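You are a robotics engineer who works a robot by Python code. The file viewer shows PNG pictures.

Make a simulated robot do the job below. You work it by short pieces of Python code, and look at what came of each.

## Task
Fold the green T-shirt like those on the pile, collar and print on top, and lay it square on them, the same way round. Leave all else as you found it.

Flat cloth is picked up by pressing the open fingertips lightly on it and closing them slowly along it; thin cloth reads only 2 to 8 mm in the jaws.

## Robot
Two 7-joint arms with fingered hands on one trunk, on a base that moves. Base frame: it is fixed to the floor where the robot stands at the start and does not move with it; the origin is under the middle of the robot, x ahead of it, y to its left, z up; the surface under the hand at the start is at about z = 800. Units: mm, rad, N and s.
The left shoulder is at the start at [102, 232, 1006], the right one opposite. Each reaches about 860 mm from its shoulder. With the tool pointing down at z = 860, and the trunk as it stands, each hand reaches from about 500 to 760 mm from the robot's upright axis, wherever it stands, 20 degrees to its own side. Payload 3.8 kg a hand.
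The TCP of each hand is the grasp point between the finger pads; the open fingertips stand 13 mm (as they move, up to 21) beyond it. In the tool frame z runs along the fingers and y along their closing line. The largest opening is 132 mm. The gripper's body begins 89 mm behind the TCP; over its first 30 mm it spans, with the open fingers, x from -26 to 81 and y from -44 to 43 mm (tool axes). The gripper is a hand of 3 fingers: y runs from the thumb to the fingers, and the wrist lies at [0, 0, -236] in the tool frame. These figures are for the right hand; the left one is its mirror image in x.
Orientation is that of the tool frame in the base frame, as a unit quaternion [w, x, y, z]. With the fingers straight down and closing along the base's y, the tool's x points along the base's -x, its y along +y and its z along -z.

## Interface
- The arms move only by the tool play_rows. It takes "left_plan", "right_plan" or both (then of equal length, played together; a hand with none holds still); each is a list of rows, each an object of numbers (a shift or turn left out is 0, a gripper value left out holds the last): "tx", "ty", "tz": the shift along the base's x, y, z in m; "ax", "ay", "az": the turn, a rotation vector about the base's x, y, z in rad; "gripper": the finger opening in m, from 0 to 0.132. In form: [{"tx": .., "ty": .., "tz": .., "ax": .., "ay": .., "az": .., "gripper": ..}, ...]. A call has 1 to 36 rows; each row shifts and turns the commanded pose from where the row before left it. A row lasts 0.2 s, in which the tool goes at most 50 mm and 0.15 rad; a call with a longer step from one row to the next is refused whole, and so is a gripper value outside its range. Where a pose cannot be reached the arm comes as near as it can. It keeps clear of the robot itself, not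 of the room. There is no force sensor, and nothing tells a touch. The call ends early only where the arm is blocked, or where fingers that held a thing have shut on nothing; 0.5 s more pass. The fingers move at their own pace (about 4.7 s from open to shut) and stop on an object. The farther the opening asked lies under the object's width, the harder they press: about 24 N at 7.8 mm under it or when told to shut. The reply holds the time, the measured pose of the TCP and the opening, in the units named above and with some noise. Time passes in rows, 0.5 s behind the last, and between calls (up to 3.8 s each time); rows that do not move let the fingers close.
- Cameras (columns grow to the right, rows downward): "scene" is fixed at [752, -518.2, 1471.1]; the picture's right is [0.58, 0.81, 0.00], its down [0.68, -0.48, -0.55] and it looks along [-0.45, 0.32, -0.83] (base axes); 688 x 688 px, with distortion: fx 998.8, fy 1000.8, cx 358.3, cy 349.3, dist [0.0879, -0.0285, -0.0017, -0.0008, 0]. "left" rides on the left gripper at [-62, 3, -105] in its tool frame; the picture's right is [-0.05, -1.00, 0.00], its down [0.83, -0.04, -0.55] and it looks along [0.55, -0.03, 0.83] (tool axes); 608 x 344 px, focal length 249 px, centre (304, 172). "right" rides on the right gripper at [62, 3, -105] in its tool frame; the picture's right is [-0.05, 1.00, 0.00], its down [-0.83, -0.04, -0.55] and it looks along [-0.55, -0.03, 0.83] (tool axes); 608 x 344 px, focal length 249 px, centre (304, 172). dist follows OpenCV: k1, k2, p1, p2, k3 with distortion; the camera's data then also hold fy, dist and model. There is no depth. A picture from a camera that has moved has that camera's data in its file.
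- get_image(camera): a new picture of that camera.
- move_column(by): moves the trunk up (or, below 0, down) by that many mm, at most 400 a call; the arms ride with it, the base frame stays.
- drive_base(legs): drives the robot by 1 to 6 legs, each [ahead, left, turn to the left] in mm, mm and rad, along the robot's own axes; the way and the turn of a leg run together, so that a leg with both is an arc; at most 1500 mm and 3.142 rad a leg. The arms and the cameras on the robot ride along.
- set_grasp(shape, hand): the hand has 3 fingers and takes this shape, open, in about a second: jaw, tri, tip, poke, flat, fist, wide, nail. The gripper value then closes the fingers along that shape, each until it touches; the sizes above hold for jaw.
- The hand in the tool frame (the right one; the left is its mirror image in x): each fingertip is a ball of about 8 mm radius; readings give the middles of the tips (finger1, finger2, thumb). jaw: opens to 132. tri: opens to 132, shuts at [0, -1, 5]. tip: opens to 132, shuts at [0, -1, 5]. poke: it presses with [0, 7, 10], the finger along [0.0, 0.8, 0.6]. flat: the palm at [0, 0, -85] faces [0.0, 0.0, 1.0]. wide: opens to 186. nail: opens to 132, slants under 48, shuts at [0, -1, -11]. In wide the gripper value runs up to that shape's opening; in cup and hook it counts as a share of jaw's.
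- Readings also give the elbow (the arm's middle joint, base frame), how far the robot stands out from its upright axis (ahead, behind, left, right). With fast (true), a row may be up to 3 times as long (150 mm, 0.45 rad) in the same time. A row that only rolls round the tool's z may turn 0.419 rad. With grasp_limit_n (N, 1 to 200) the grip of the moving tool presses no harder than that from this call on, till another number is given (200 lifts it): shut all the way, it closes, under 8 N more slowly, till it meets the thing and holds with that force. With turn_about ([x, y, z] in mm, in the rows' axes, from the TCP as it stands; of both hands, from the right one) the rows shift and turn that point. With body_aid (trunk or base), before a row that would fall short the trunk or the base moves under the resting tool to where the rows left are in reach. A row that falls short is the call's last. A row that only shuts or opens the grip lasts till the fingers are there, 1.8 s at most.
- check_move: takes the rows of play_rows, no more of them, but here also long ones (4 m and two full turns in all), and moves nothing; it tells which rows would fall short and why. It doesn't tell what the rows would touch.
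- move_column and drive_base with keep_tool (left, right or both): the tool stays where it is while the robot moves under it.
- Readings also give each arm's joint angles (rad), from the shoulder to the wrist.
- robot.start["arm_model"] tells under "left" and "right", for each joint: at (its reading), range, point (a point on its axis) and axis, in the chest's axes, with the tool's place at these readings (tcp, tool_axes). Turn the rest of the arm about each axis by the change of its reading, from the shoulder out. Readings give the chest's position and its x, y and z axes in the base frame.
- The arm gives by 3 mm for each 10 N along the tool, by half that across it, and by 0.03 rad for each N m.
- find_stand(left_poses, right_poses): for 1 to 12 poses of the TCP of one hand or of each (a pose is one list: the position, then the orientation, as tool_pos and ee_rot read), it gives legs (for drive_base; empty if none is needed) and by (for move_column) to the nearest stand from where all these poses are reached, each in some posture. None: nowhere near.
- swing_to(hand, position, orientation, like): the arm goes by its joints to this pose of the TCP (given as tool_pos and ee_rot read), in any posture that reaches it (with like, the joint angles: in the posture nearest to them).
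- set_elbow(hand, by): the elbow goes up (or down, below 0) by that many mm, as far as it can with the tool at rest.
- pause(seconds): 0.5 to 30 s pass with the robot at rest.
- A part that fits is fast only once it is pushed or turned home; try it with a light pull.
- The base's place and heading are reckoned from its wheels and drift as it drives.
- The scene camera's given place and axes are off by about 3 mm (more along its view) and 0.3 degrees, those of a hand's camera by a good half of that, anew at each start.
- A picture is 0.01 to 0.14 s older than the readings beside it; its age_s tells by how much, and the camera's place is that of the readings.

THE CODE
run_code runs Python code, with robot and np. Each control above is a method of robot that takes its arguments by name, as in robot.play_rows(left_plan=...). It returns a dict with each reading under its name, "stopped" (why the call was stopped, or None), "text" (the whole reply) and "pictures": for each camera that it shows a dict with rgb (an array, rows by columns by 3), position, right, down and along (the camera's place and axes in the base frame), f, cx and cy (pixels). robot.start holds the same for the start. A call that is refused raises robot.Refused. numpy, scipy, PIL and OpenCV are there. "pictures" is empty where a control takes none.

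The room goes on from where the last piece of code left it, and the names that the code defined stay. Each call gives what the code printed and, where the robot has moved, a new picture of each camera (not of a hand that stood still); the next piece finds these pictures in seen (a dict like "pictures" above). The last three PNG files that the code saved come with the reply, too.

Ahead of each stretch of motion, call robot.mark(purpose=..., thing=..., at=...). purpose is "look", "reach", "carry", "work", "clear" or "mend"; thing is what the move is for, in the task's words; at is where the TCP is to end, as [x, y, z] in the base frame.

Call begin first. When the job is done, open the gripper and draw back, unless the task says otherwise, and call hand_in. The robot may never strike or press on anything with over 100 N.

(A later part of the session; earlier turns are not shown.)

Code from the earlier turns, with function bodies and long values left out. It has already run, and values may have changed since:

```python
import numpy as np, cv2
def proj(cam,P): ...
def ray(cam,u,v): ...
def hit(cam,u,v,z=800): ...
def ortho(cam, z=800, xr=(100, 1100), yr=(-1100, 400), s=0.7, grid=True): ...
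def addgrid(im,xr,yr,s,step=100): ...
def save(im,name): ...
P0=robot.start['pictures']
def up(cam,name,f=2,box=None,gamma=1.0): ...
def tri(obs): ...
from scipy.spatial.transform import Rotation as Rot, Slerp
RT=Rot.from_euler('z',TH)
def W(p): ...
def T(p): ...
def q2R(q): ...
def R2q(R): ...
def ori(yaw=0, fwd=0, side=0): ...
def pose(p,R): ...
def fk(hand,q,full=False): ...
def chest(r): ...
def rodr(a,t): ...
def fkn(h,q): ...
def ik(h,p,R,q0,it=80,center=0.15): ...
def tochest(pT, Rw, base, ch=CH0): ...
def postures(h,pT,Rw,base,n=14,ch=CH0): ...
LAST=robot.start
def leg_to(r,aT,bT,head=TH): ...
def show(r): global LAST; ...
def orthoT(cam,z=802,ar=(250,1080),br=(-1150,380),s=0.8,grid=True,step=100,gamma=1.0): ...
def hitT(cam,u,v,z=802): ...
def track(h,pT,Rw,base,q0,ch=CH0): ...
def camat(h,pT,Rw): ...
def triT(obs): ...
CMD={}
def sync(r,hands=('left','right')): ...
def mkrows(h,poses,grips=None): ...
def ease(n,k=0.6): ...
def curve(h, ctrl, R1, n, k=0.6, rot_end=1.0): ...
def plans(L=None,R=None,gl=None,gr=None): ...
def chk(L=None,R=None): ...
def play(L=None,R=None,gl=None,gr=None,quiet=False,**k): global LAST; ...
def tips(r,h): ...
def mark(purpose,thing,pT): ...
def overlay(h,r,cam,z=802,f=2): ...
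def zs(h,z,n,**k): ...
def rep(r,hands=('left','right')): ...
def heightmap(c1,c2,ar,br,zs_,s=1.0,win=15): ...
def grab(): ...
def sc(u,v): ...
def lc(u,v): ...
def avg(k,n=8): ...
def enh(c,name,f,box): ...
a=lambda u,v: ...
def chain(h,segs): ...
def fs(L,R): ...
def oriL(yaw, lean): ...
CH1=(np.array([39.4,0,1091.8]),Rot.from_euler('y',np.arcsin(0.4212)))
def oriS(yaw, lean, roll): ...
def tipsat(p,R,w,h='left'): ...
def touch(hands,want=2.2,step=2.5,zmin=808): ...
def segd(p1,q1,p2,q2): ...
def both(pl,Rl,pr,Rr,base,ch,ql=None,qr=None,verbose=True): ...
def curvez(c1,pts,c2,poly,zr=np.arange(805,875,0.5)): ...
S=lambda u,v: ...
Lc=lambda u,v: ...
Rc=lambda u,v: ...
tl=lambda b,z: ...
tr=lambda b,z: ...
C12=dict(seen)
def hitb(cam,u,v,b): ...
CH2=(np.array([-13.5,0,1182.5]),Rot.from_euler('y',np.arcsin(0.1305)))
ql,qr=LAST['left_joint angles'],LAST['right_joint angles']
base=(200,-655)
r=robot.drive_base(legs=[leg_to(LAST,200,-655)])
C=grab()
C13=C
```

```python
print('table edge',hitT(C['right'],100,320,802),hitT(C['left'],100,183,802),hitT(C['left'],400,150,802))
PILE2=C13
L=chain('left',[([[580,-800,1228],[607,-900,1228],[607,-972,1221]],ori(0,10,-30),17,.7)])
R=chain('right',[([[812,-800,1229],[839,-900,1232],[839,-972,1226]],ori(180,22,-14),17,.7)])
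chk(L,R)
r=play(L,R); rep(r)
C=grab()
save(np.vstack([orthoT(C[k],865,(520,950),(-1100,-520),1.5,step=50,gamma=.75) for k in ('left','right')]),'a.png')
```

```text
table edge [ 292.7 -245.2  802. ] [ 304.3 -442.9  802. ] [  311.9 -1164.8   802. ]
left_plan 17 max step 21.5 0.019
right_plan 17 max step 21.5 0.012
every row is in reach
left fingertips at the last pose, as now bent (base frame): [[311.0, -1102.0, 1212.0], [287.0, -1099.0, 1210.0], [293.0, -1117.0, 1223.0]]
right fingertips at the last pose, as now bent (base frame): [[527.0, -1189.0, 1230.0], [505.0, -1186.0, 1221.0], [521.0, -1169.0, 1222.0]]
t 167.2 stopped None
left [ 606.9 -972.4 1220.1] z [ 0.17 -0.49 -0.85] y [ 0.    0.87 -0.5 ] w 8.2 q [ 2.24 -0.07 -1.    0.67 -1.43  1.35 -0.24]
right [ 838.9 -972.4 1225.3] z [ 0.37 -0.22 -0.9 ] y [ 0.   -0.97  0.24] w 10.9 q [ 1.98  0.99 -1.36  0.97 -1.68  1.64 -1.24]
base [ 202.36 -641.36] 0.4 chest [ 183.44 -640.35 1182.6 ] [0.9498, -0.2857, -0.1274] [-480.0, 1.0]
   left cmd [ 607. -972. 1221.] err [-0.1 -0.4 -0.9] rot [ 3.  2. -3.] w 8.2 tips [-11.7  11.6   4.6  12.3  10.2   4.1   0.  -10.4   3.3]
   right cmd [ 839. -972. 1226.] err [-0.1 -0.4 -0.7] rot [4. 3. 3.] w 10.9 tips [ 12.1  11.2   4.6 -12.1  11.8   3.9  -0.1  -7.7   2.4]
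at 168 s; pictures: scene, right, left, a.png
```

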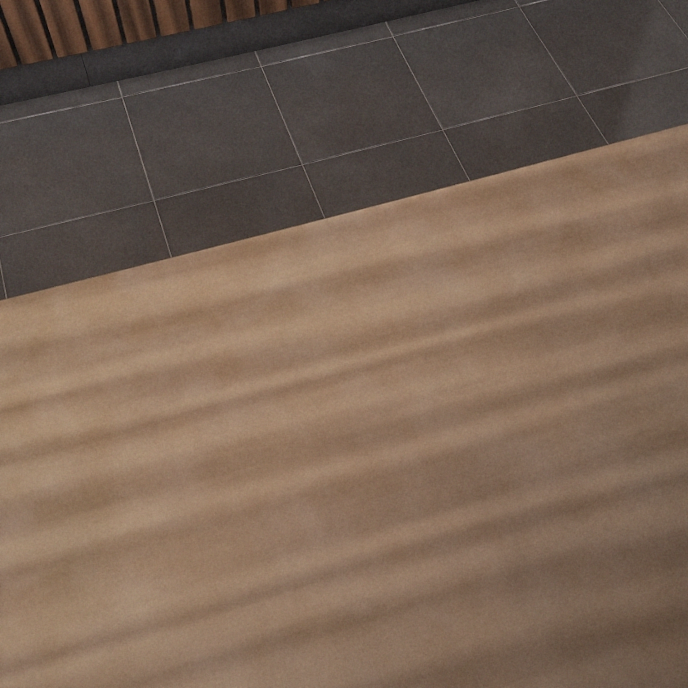

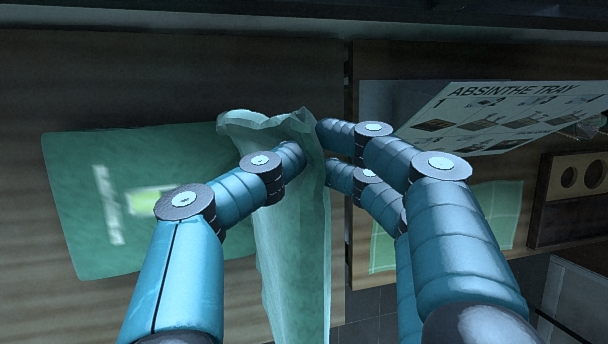

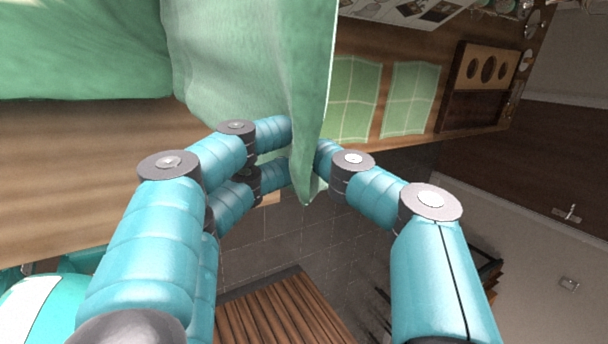

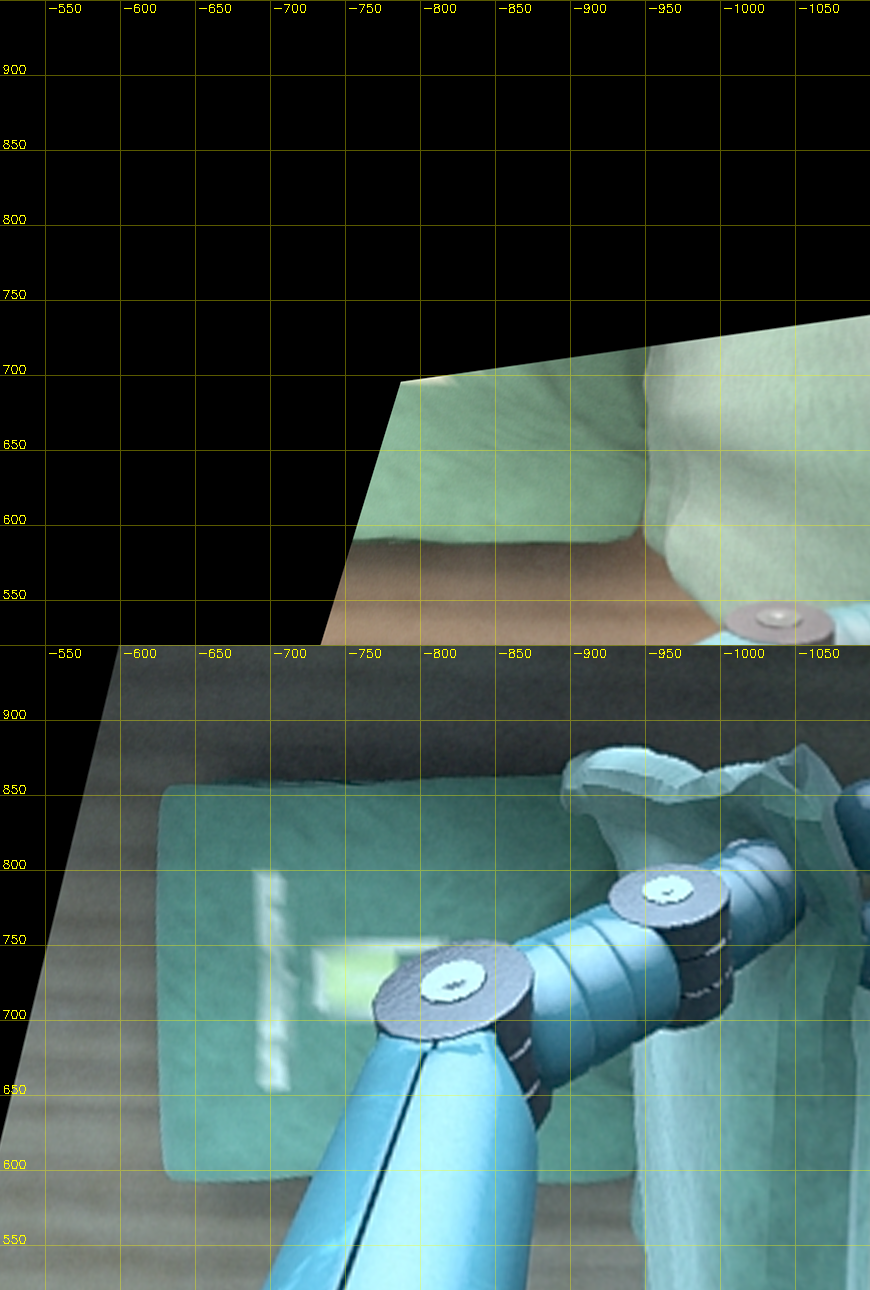

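```python
L=curve('left',[[607,-974,1165],[607,-930,1135],[607,-835,1060]],ori(0,10,-30),18,k=.5)
R=curve('right',[[839,-974,1170],[839,-930,1140],[839,-835,1064]],ori(180,20,-12),18,k=.5)
chk(L,R)
r=play(L,R); rep(r)
C=grab()
save(np.vstack([orthoT(C[k],860,(520,950),(-1100,-520),1.5,step=50,gamma=.75) for k in ('left','right')]),'a.png')
```

```text
left_plan 18 max step 15.6 0.0
right_plan 18 max step 15.7 0.004
every row is in reach
left fingertips at the last pose, as now bent (base frame): [[351.0, -971.0, 1051.0], [327.0, -968.0, 1049.0], [334.0, -986.0, 1062.0]]
right fingertips at the last pose, as now bent (base frame): [[567.0, -1058.0, 1067.0], [545.0, -1054.0, 1059.0], [561.0, -1037.0, 1061.0]]
t 173.0 stopped None
left [ 607.2 -835.6 1058.8] z [ 0.17 -0.49 -0.85] y [ 0.    0.87 -0.5 ] w 8.2 q [ 1.79  0.4  -1.21  1.63 -1.67  1.13  0.12]
right [ 838.9 -835.7 1063.7] z [ 0.34 -0.19 -0.92] y [ 0.01 -0.98  0.21] w 10.9 q [ 1.78  0.81 -1.39  1.22 -1.75  1.49 -0.82]
base [ 202.36 -641.36] 0.4 chest [ 183.37 -640.47 1182.6 ] [0.9498, -0.2857, -0.1273] [-480.0, 1.0]
   left cmd [ 607. -835. 1060.] err [ 0.2 -0.6 -1.2] rot [ 3.  0. -2.] w 8.2 tips [-11.7  11.6   4.6  12.3  10.2   4.1   0.  -10.4   3.3]
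   right cmd [ 839. -835. 1064.] err [-0.1 -0.7 -0.3] rot [ 2. -2.  6.] w 10.9 tips [ 12.1  11.2   4.6 -12.1  11.8   3.9  -0.1  -7.7   2.4]
at 173 s; pictures: scene, right, left, a.png
```

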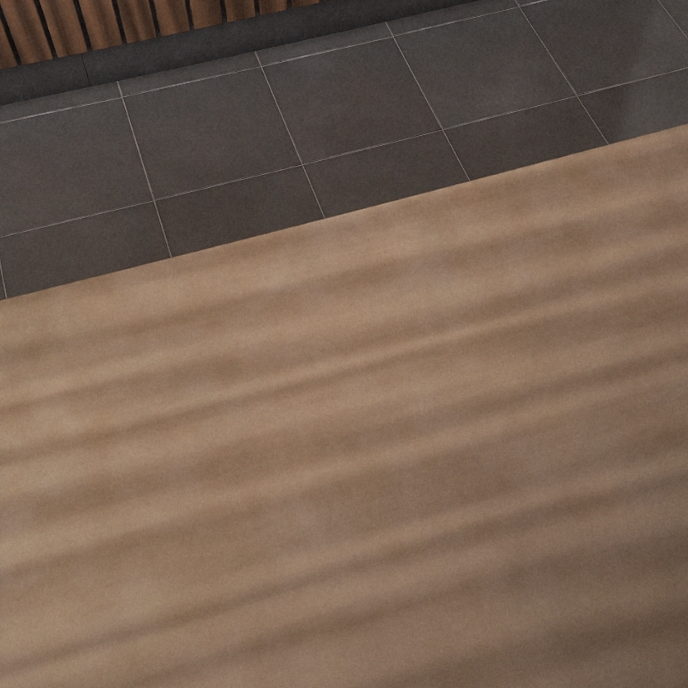

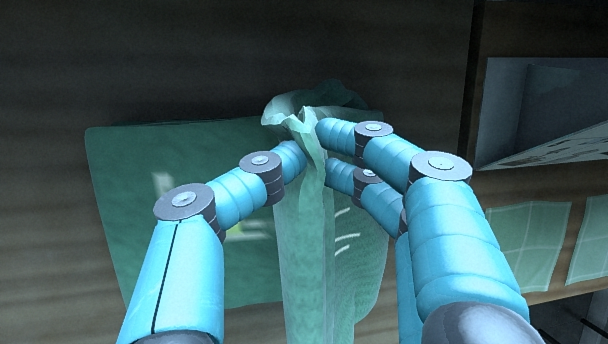

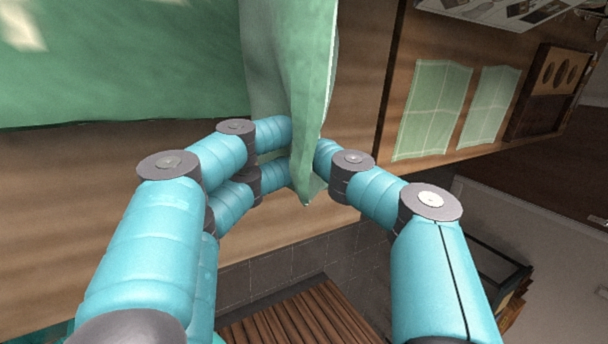

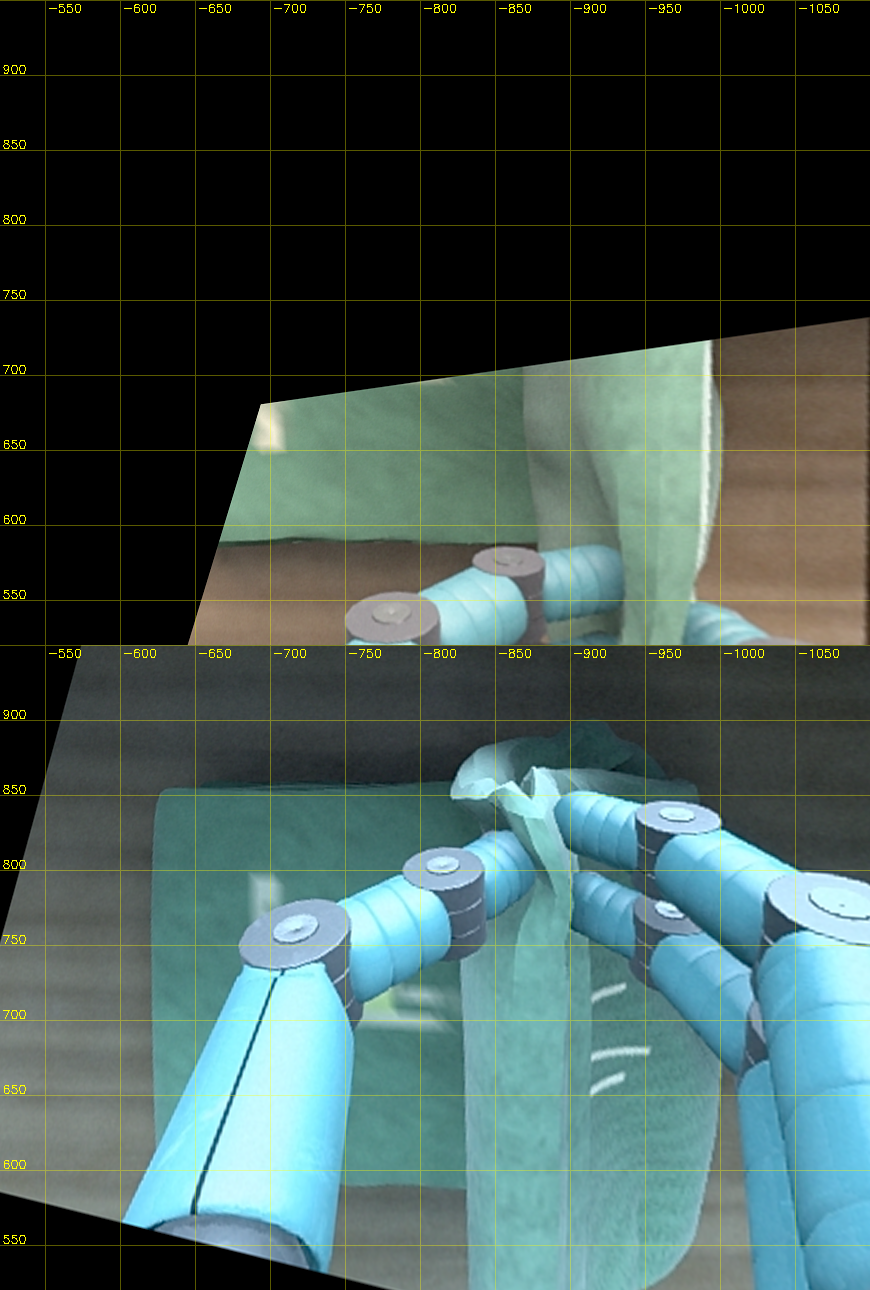

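```python
C14=C
A={k:avg(k,8) for k in ('left','right')}
def gam(c,name,f,box,g=.55):
    im=c['rgb'][box[1]:box[3],box[0]:box[2]].astype(np.float32)
    im=cv2.resize(im,None,fx=f,fy=f,interpolation=cv2.INTER_LANCZOS4); im=255*(np.clip(im,0,255)/255)**g
    im=im+1.0*(im-cv2.GaussianBlur(im,(0,0),f*3)); save(np.clip(im,0,255).astype(np.uint8),name)
gam(A['right'],'r.png',8,(240,65,410,175)); gam(A['right'],'b.png',6,(250,170,420,344),.8); gam(A['left'],'l.png',5,(200,0,380,220),.9)
```

```text
at 173 s; pictures: r.png, b.png, l.png
```

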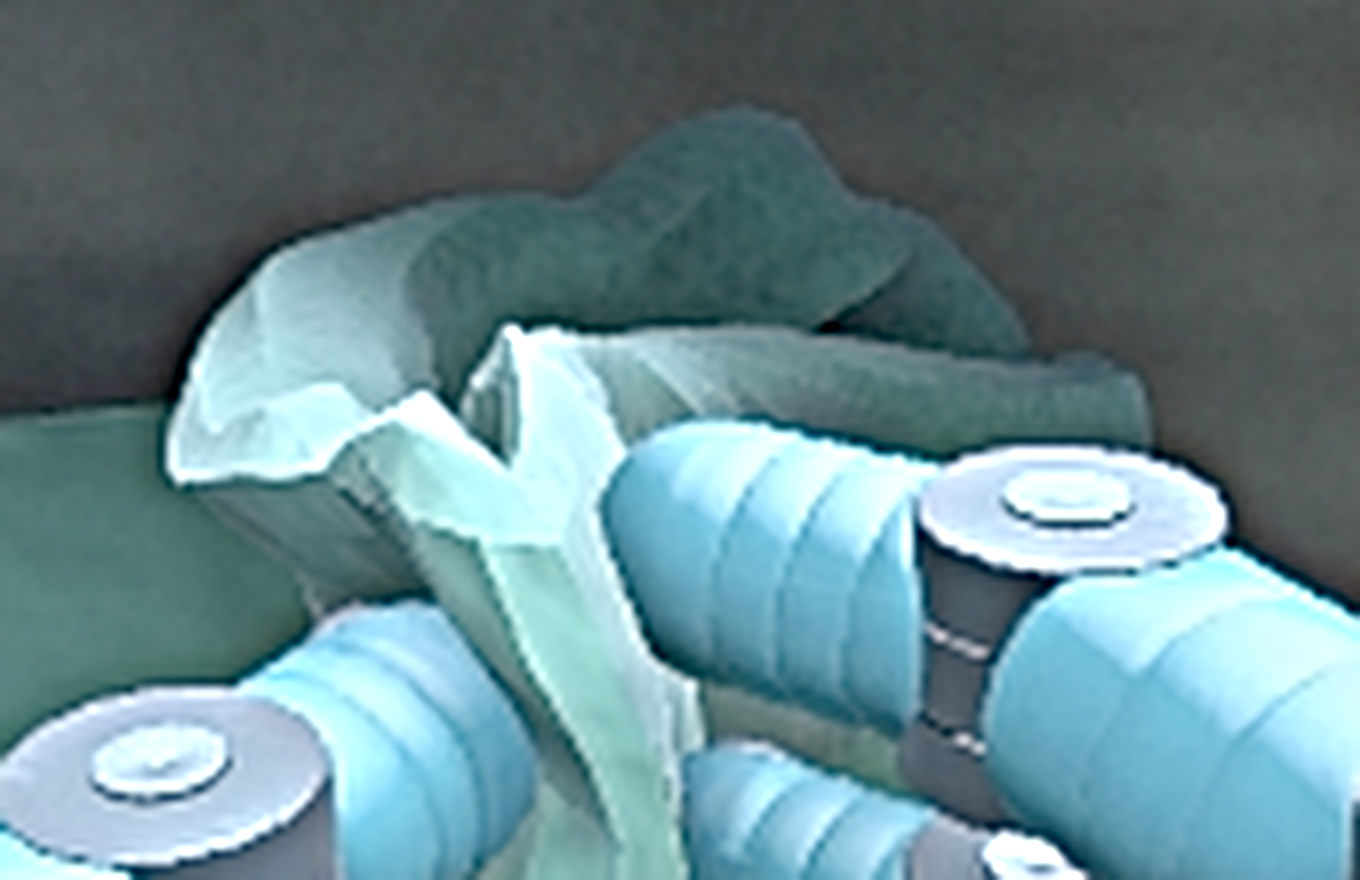

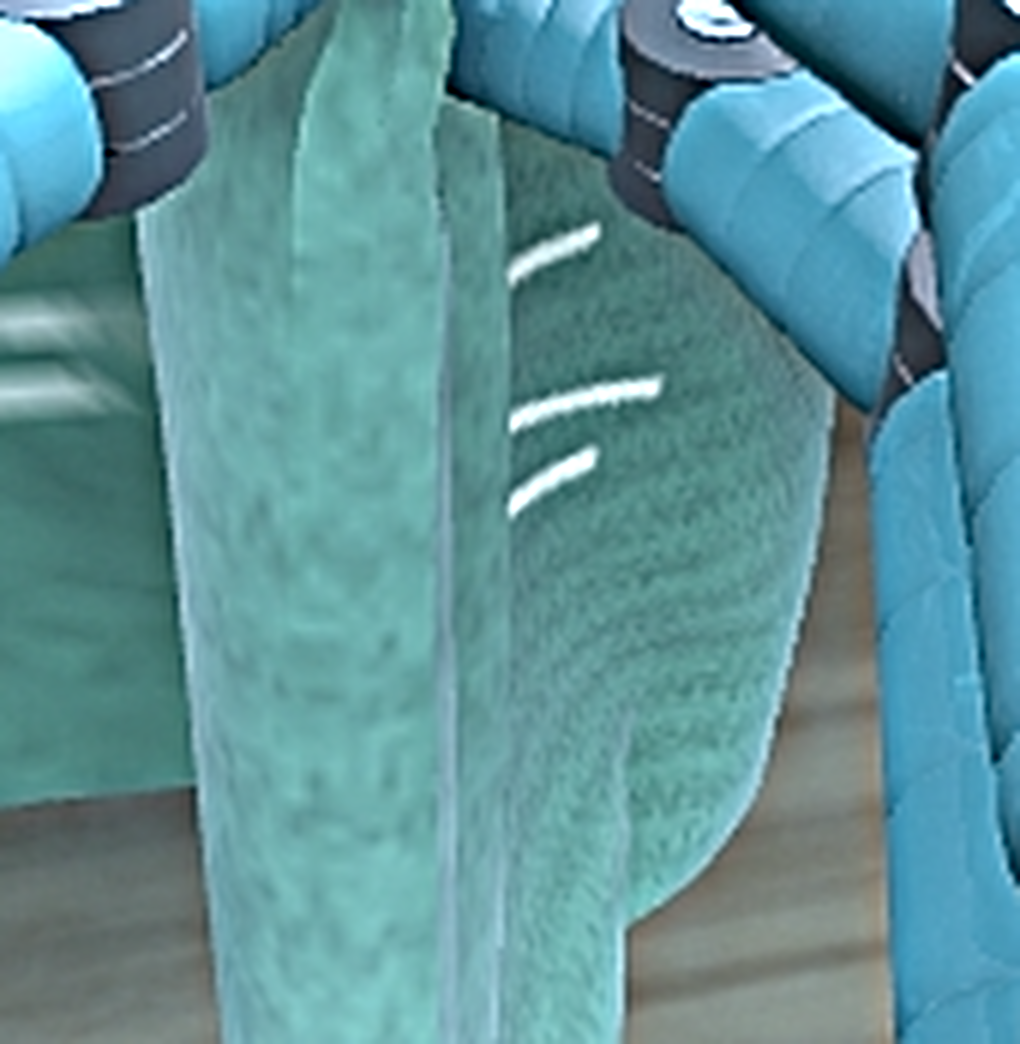

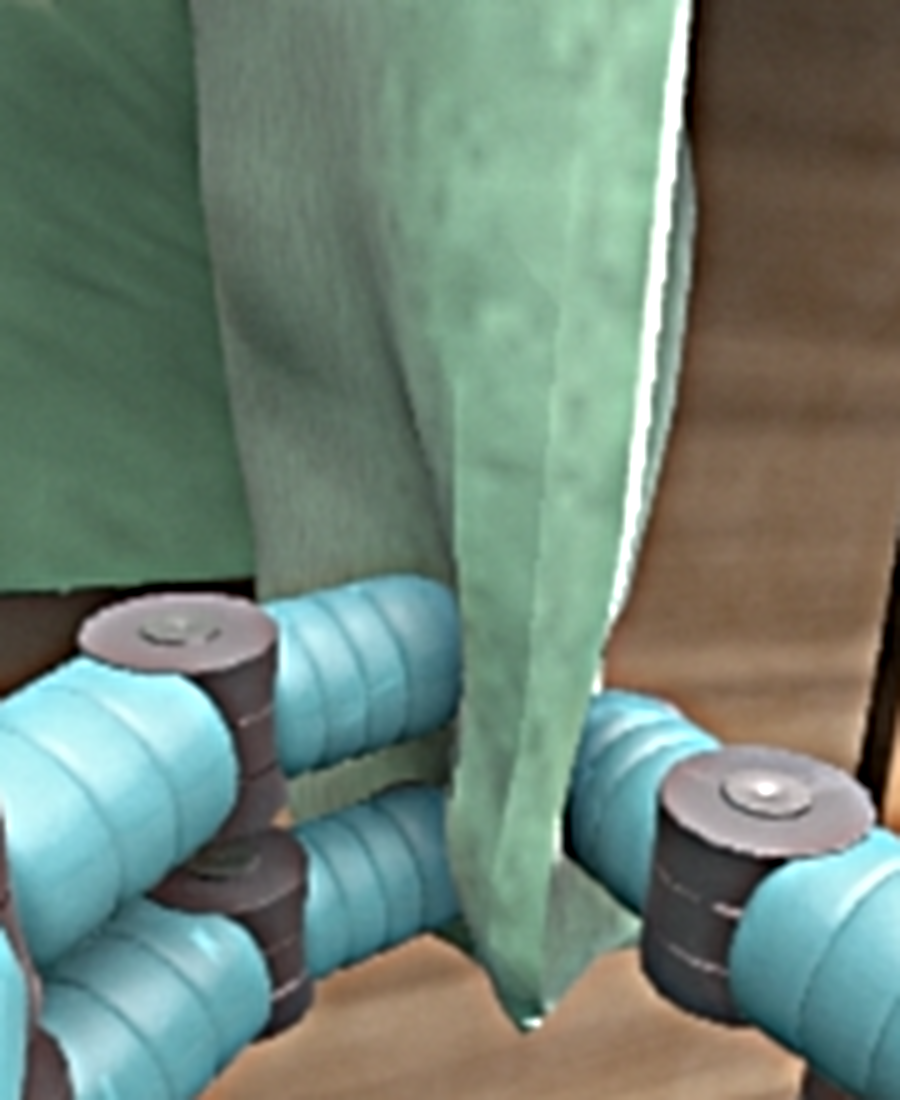

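```python
L=curve('left',[[606,-718,1040]],ori(0,10,-30),12,k=.6)
R=curve('right',[[838,-718,1044]],ori(180,22,-10),12,k=.6)
chk(L,R)
r=play(L,R); rep(r)
C=grab()
save(np.vstack([orthoT(C[k],865,(520,950),(-1100,-520),1.5,step=50,gamma=.75) for k in ('left','right')]),'a.png')
```

```text
left_plan 12 max step 13.2 0.0
right_plan 12 max step 13.2 0.005
every row is in reach
left fingertips at the last pose, as now bent (base frame): [[384.0, -859.0, 1031.0], [360.0, -855.0, 1029.0], [367.0, -874.0, 1042.0]]
right fingertips at the last pose, as now bent (base frame): [[600.0, -946.0, 1047.0], [578.0, -942.0, 1038.0], [594.0, -925.0, 1041.0]]
t 175.9 stopped None
left [ 606.3 -718.3 1038.9] z [ 0.17 -0.49 -0.85] y [ 0.    0.87 -0.5 ] w 8.2 q [ 1.64  0.73 -1.19  1.95 -1.67  1.11  0.07]
right [ 838.2 -718.2 1044. ] z [ 0.38 -0.16 -0.91] y [ 0.   -0.98  0.17] w 10.9 q [ 1.81  0.55 -1.4   1.1  -1.78  1.47 -0.67]
base [ 202.36 -641.36] 0.4 chest [ 183.41 -640.25 1182.6 ] [0.9498, -0.2857, -0.1274] [-480.0, 1.0]
   left cmd [ 606. -718. 1040.] err [ 0.3 -0.3 -1.1] rot [ 3.  0. -2.] w 8.2 tips [-11.7  11.6   4.6  12.3  10.2   4.1   0.  -10.4   3.3]
   right cmd [ 838. -718. 1044.] err [ 0.2 -0.2  0. ] rot [ 1. -1.  5.] w 10.9 tips [ 12.1  11.2   4.6 -12.1  11.8   3.9  -0.1  -7.7   2.4]
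at 176 s; pictures: scene, right, left, a.png
```

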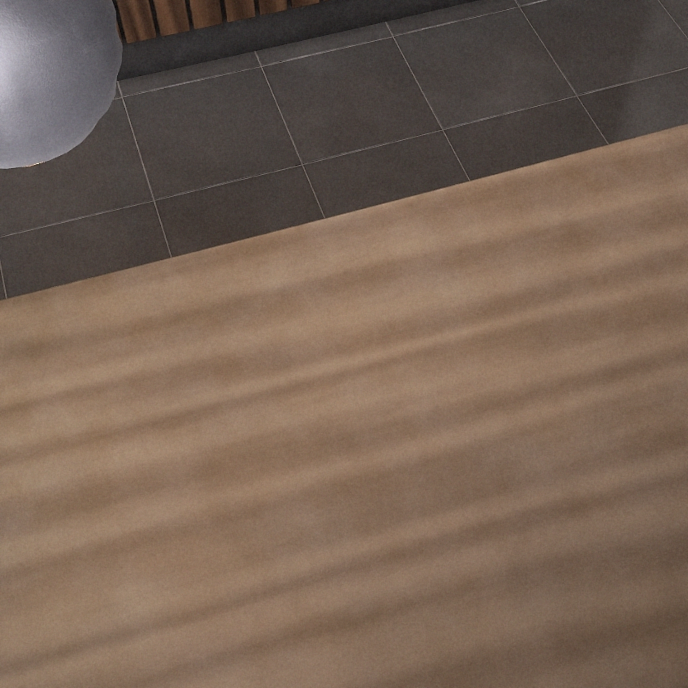

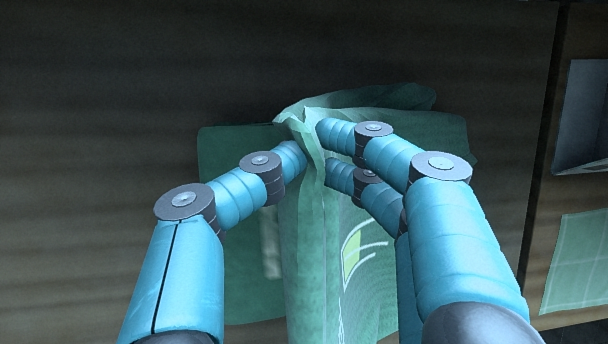

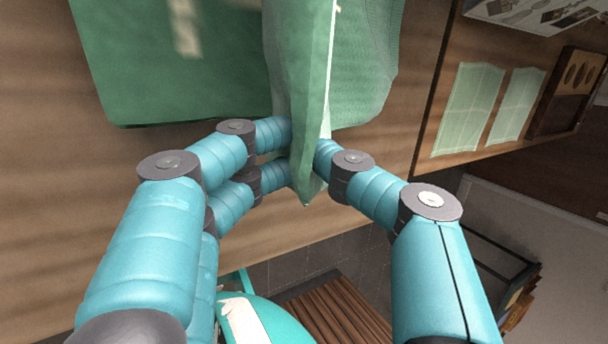

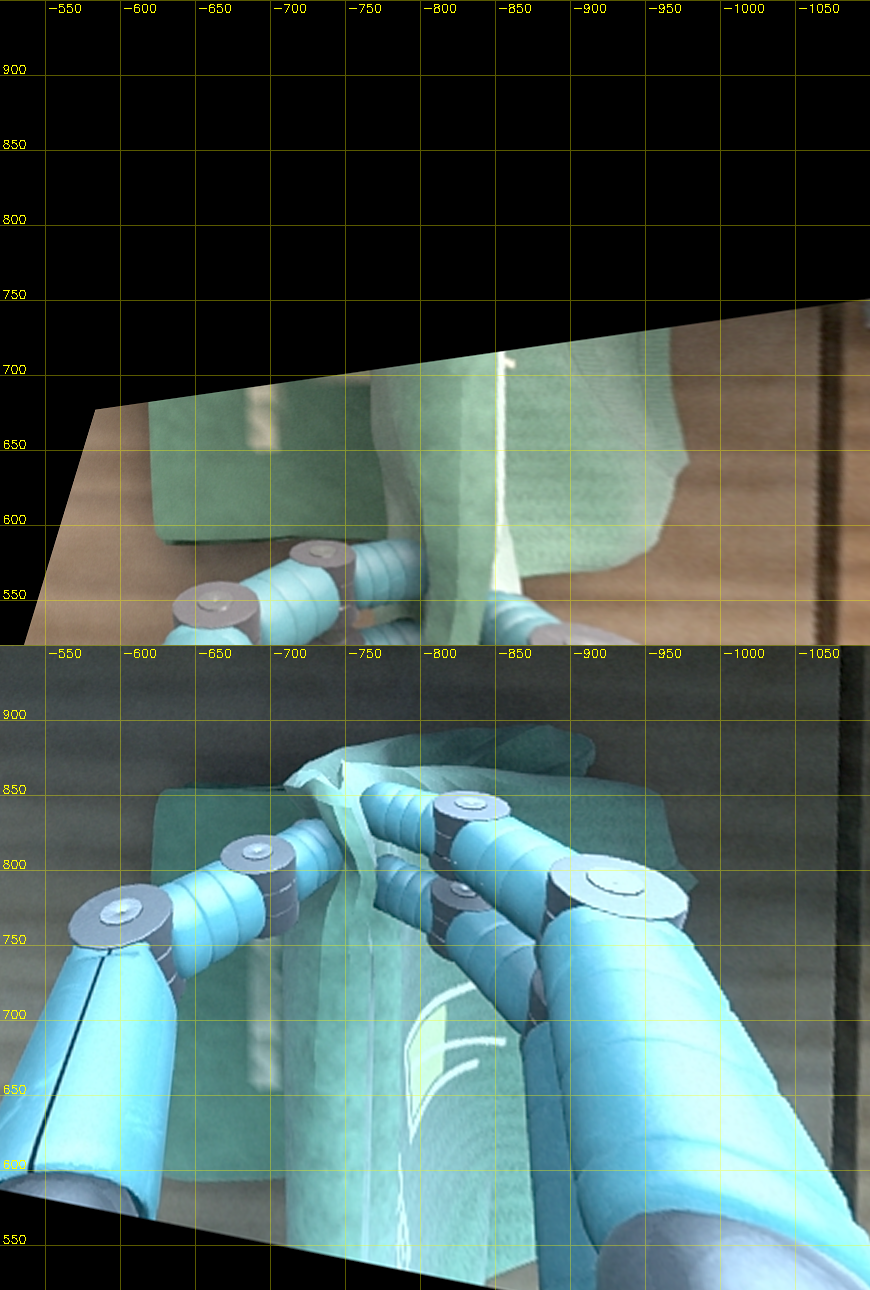

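```python
r=robot.move_column(by=-89); show(r); sync(r)
L=curve('left',[[606,-665,912],[606,-642,882]],ori(0,5,-42),10,k=.6)
R=curve('right',[[837,-665,915],[837,-642,884]],ori(180,18,-30),10,k=.6)
chk(L,R)
```

```text
t 178.2 stopped None
left [ 605.8 -719.1  952.2] z [ 0.18 -0.49 -0.85] y [ 0.    0.87 -0.5 ] w 8.2 q [ 1.74  0.71 -0.91  2.14 -1.81  1.42  0.23]
right [ 837.6 -718.4  957.3] z [ 0.38 -0.16 -0.91] y [-0.   -0.98  0.17] w 10.9 q [ 2.06  0.75 -1.29  1.42 -1.86  1.62 -0.49]
base [ 202.36 -641.36] 0.4 chest [ 236.56 -640.   1091.4 ] [0.8682, -0.2611, -0.422] [-391.0, 90.0]
left_plan 10 max step 13.9 0.03
right_plan 10 max step 14.1 0.047
every row is in reach
left fingertips at the last pose, as now bent (base frame): [[406.0, -788.0, 869.0], [382.0, -783.0, 870.0], [390.0, -799.0, 885.0]]
right fingertips at the last pose, as now bent (base frame): [[623.0, -872.0, 887.0], [599.0, -870.0, 882.0], [615.0, -853.0, 876.0]]
at 178 s; pictures: scene, right, left
```

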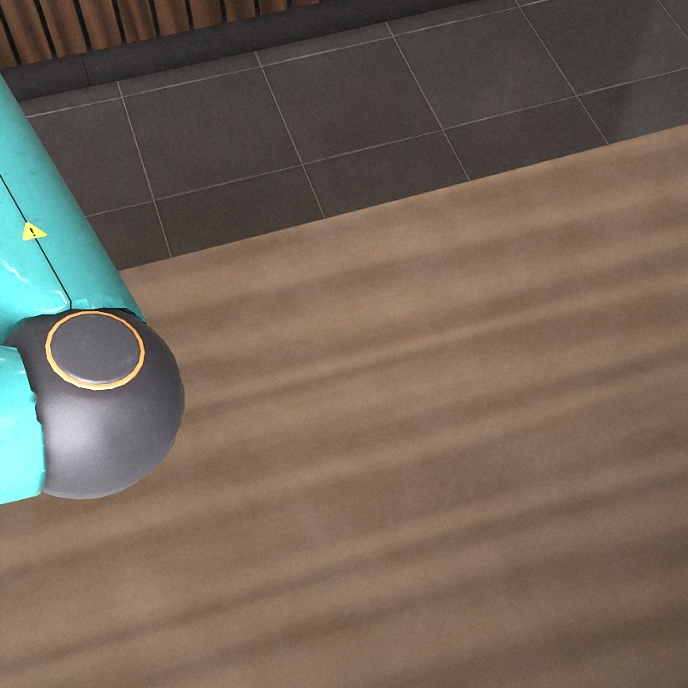

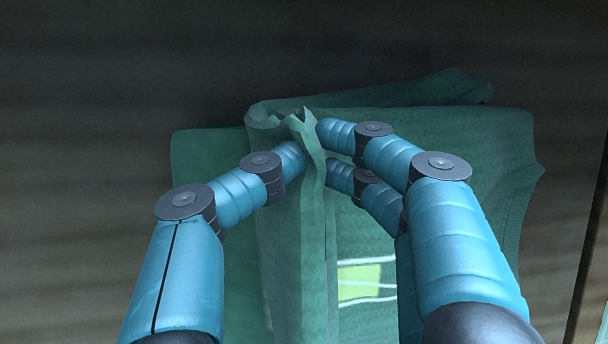

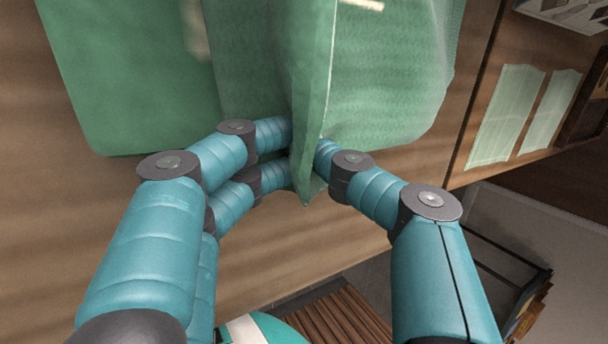

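```python
r=play(L,R); rep(r)
C=grab()
save(np.vstack([orthoT(C[k],868,(520,950),(-1100,-520),1.5,step=50,gamma=.75) for k in ('left','right')]),'a.png')
```

```text
t 180.8 stopped None
left [ 606.2 -641.1  881.5] z [ 0.09 -0.67 -0.74] y [-0.    0.74 -0.67] w 8.2 q [ 1.3   1.01 -0.8   2.26 -1.77  1.08 -0.12]
right [ 836.8 -642.6  884.1] z [ 0.31 -0.47 -0.82] y [ 0.   -0.87  0.5 ] w 10.9 q [ 2.09  0.22 -1.49  0.84 -1.94  1.73 -0.61]
base [ 202.36 -641.36] 0.4 chest [ 236.36 -640.06 1091.5 ] [0.8683, -0.2612, -0.4216] [-391.0, 90.0]
   left cmd [ 606. -642.  882.] err [ 0.2  0.9 -0.5] rot [-4. -3.  4.] w 8.2 tips [-12.3  12.    4.4  12.3  10.2   4.1   0.  -10.4   3.3]
   right cmd [ 837. -642.  884.] err [-0.2 -0.6  0.1] rot [ 0. -1.  5.] w 10.9 tips [ 12.1  11.2   4.6 -12.2  13.3   4.5  -0.1  -7.7   2.4]
at 181 s; pictures: scene, right, left, a.png
```

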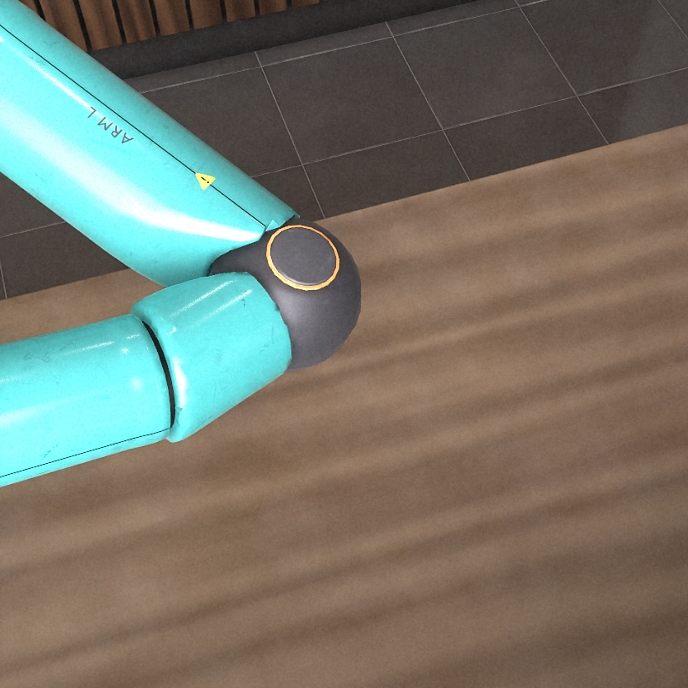

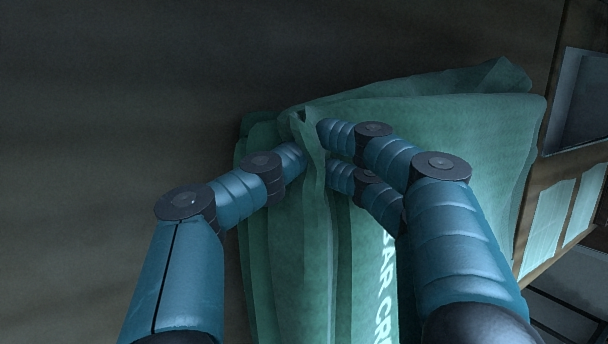

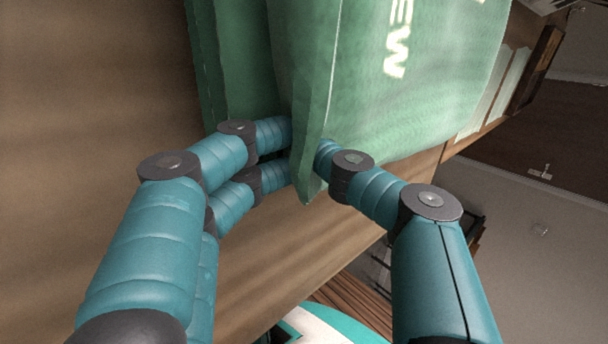

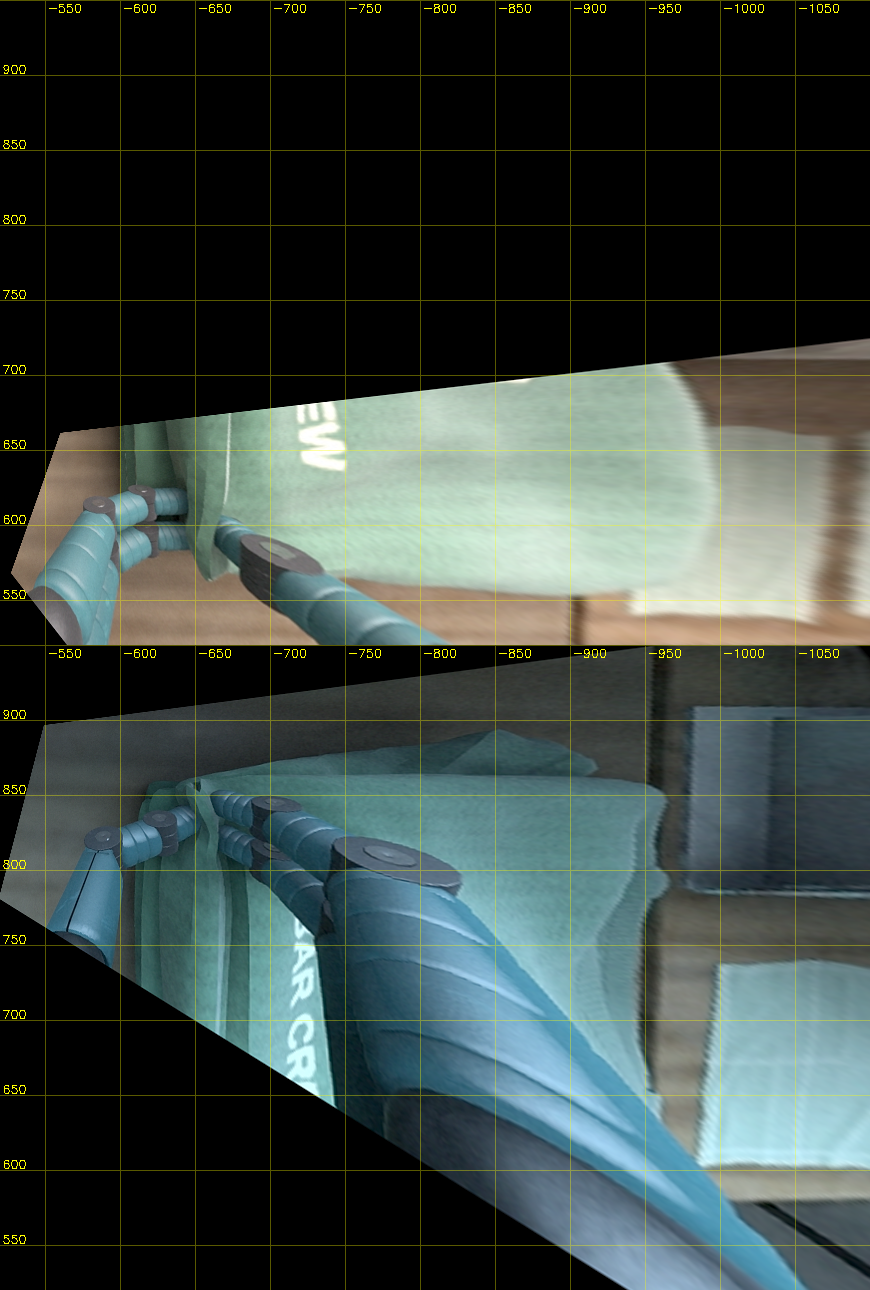

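```python
RLe=CMD['left'][1]; RRe=CMD['right'][1]
L=chain('left',[([[606,-636,877]],RLe,2,0),([[606,-634,879]],RLe,6,0)])
R=chain('right',[([[837,-636,878]],RRe,2,0),([[837,-634,879]],RRe,6,0)])
g=[None]*2+[40]*6
r=play(L,R,g,g,quiet=True)
mark('clear','folded green T-shirt',[815,-700,1040])
L=chain('left',[([[604,-590,925],[600,-560,1000],[600,-600,1040]],ori(0,22,-25),14,.5)])
R=chain('right',[([[828,-600,930],[815,-600,1010],[822,-730,1060]],ori(180,20,-8),14,.5)])
chk(L,R)
r=play(L,R,100,100); rep(r)
C=grab(); C15=C
save(np.vstack([orthoT(C[k],868,(520,950),(-1100,-520),1.5,step=50,gamma=.75) for k in ('left','right')]),'a.png')
```

```text
left_plan 14 max step 16.5 0.038
right_plan 14 max step 22.1 0.035
every row is in reach
left fingertips at the last pose, as now bent (base frame): [[419.0, -726.0, 1025.0], [396.0, -725.0, 1018.0], [392.0, -776.0, 1047.0]]
right fingertips at the last pose, as now bent (base frame): [[578.0, -969.0, 1062.0], [556.0, -964.0, 1054.0], [582.0, -913.0, 1051.0]]
t 186.9 stopped None
left [ 599.8 -599.1 1037.9] z [ 0.38 -0.39 -0.84] y [ 0.    0.91 -0.42] w 103.0 q [ 1.83  1.06 -0.7   2.38 -1.6   1.56  0.25]
right [ 822.9 -730.6 1058.5] z [ 0.34 -0.13 -0.93] y [ 0.   -0.99  0.14] w 100.6 q [ 2.19  0.8  -1.2   1.36 -1.72  1.77 -0.58]
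base [ 202.36 -641.36] 0.4 chest [ 236.72 -639.85 1091.2 ] [0.8681, -0.2611, -0.4222] [-391.0, 90.0]
   left cmd [ 600. -600. 1040.] err [-0.2  0.9 -2.1] rot [-2. -1. -1.] w 103.0 tips [-12.8  58.    4.4  11.9  58.6   4.7  -0.2 -59.3   3.9]
   right cmd [ 822. -730. 1060.] err [ 0.9 -0.6 -1.5] rot [-1.  0.  0.] w 100.6 tips [ 11.8  58.3   6.  -11.9  58.7   4.9   0.  -59.    4.4]
at 187 s; pictures: scene, right, left, a.png
```

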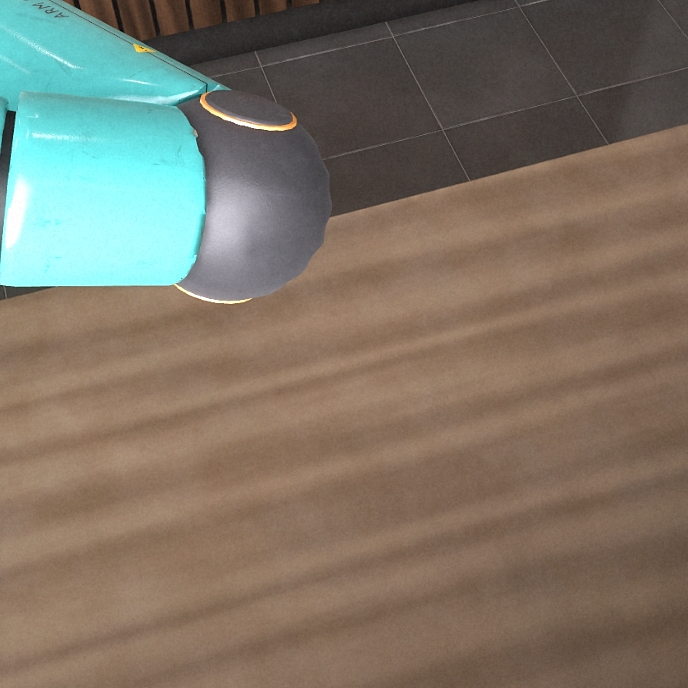

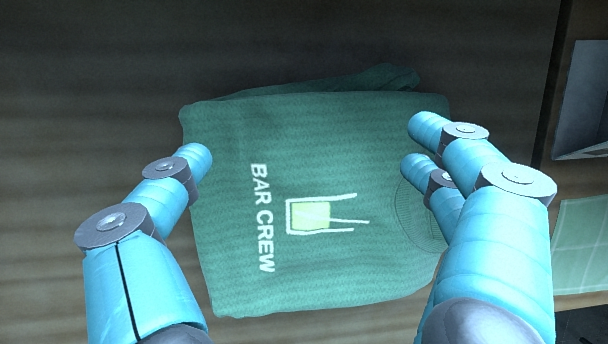

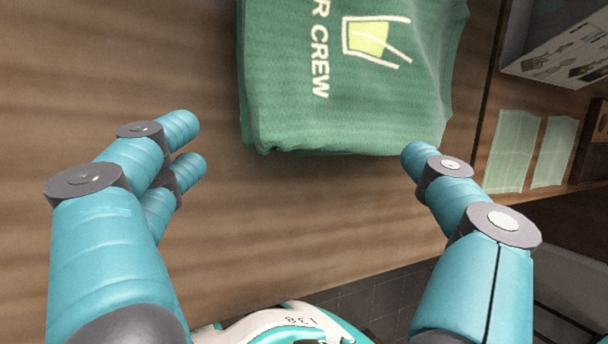

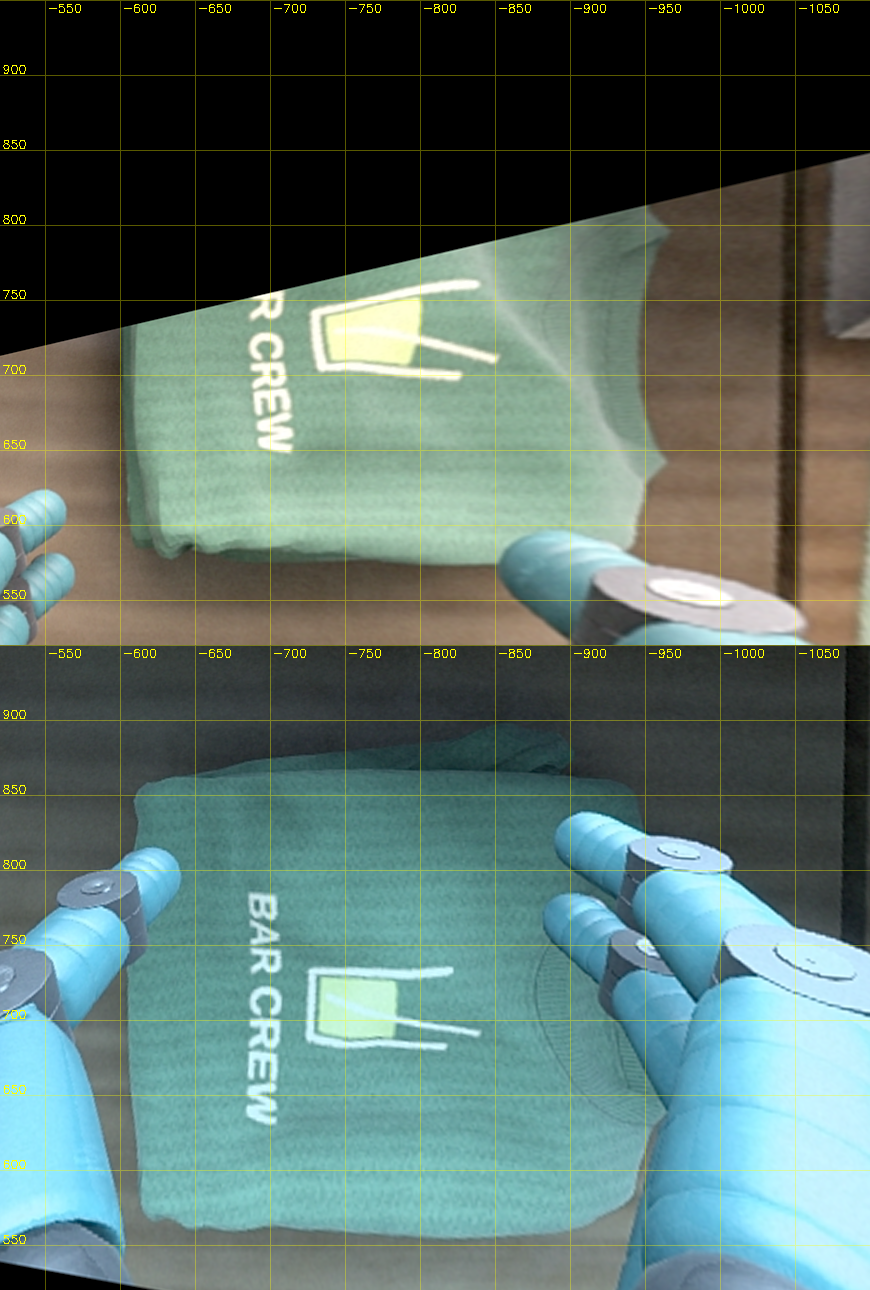

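```python
A={k:avg(k,8) for k in ('left','right')}
gam(A['right'],'r.png',4.5,(160,45,480,330),.75); gam(A['left'],'l.png',6,(225,0,485,175),.9)
l,rr=C15['left'],C15['right']
for n,o in dict(straw=[(l,411,63),(rr,369,222)],rimnear=[(l,398,67),(rr,354,230)],rimfar=[(l,410,20),(rr,357,195)],basenear=[(l,344,53),(rr,289,233)],basefar=[(l,344,16),(rr,286,199)],W=[(l,328,98),(rr,275,272)],neartip=[(l,451,115),(rr,447,246)],nearfold=[(l,262,152),(rr,217,317)]).items(): print(n,triT(o))
print('bump',triT([(rr,385,63),(C14['right'],333,78)]))
```

```text
straw (array([ 701.2, -831.3,  887.2]), [1.3, 1.3])
rimnear (array([ 692.8, -810.3,  887. ]), [2.4, 2.4])
rimfar (array([ 745.2, -809.6,  898.7]), [2.9, 2.9])
basenear (array([ 696.8, -725. ,  885. ]), [2.8, 2.8])
basefar (array([ 739.2, -725.1,  877.3]), [1.7, 1.7])
W (array([ 644.7, -704.1,  888.4]), [1.9, 1.9])
neartip (array([ 639.9, -961.7,  867.8]), [1.0, 1.0])
nearfold (array([ 583.5, -624.5,  886.2]), [0.5, 0.5])
bump (array([  954.9, -1027.2,   495.9]), [7.1, 7.1])
at 187 s; pictures: r.png, l.png
```

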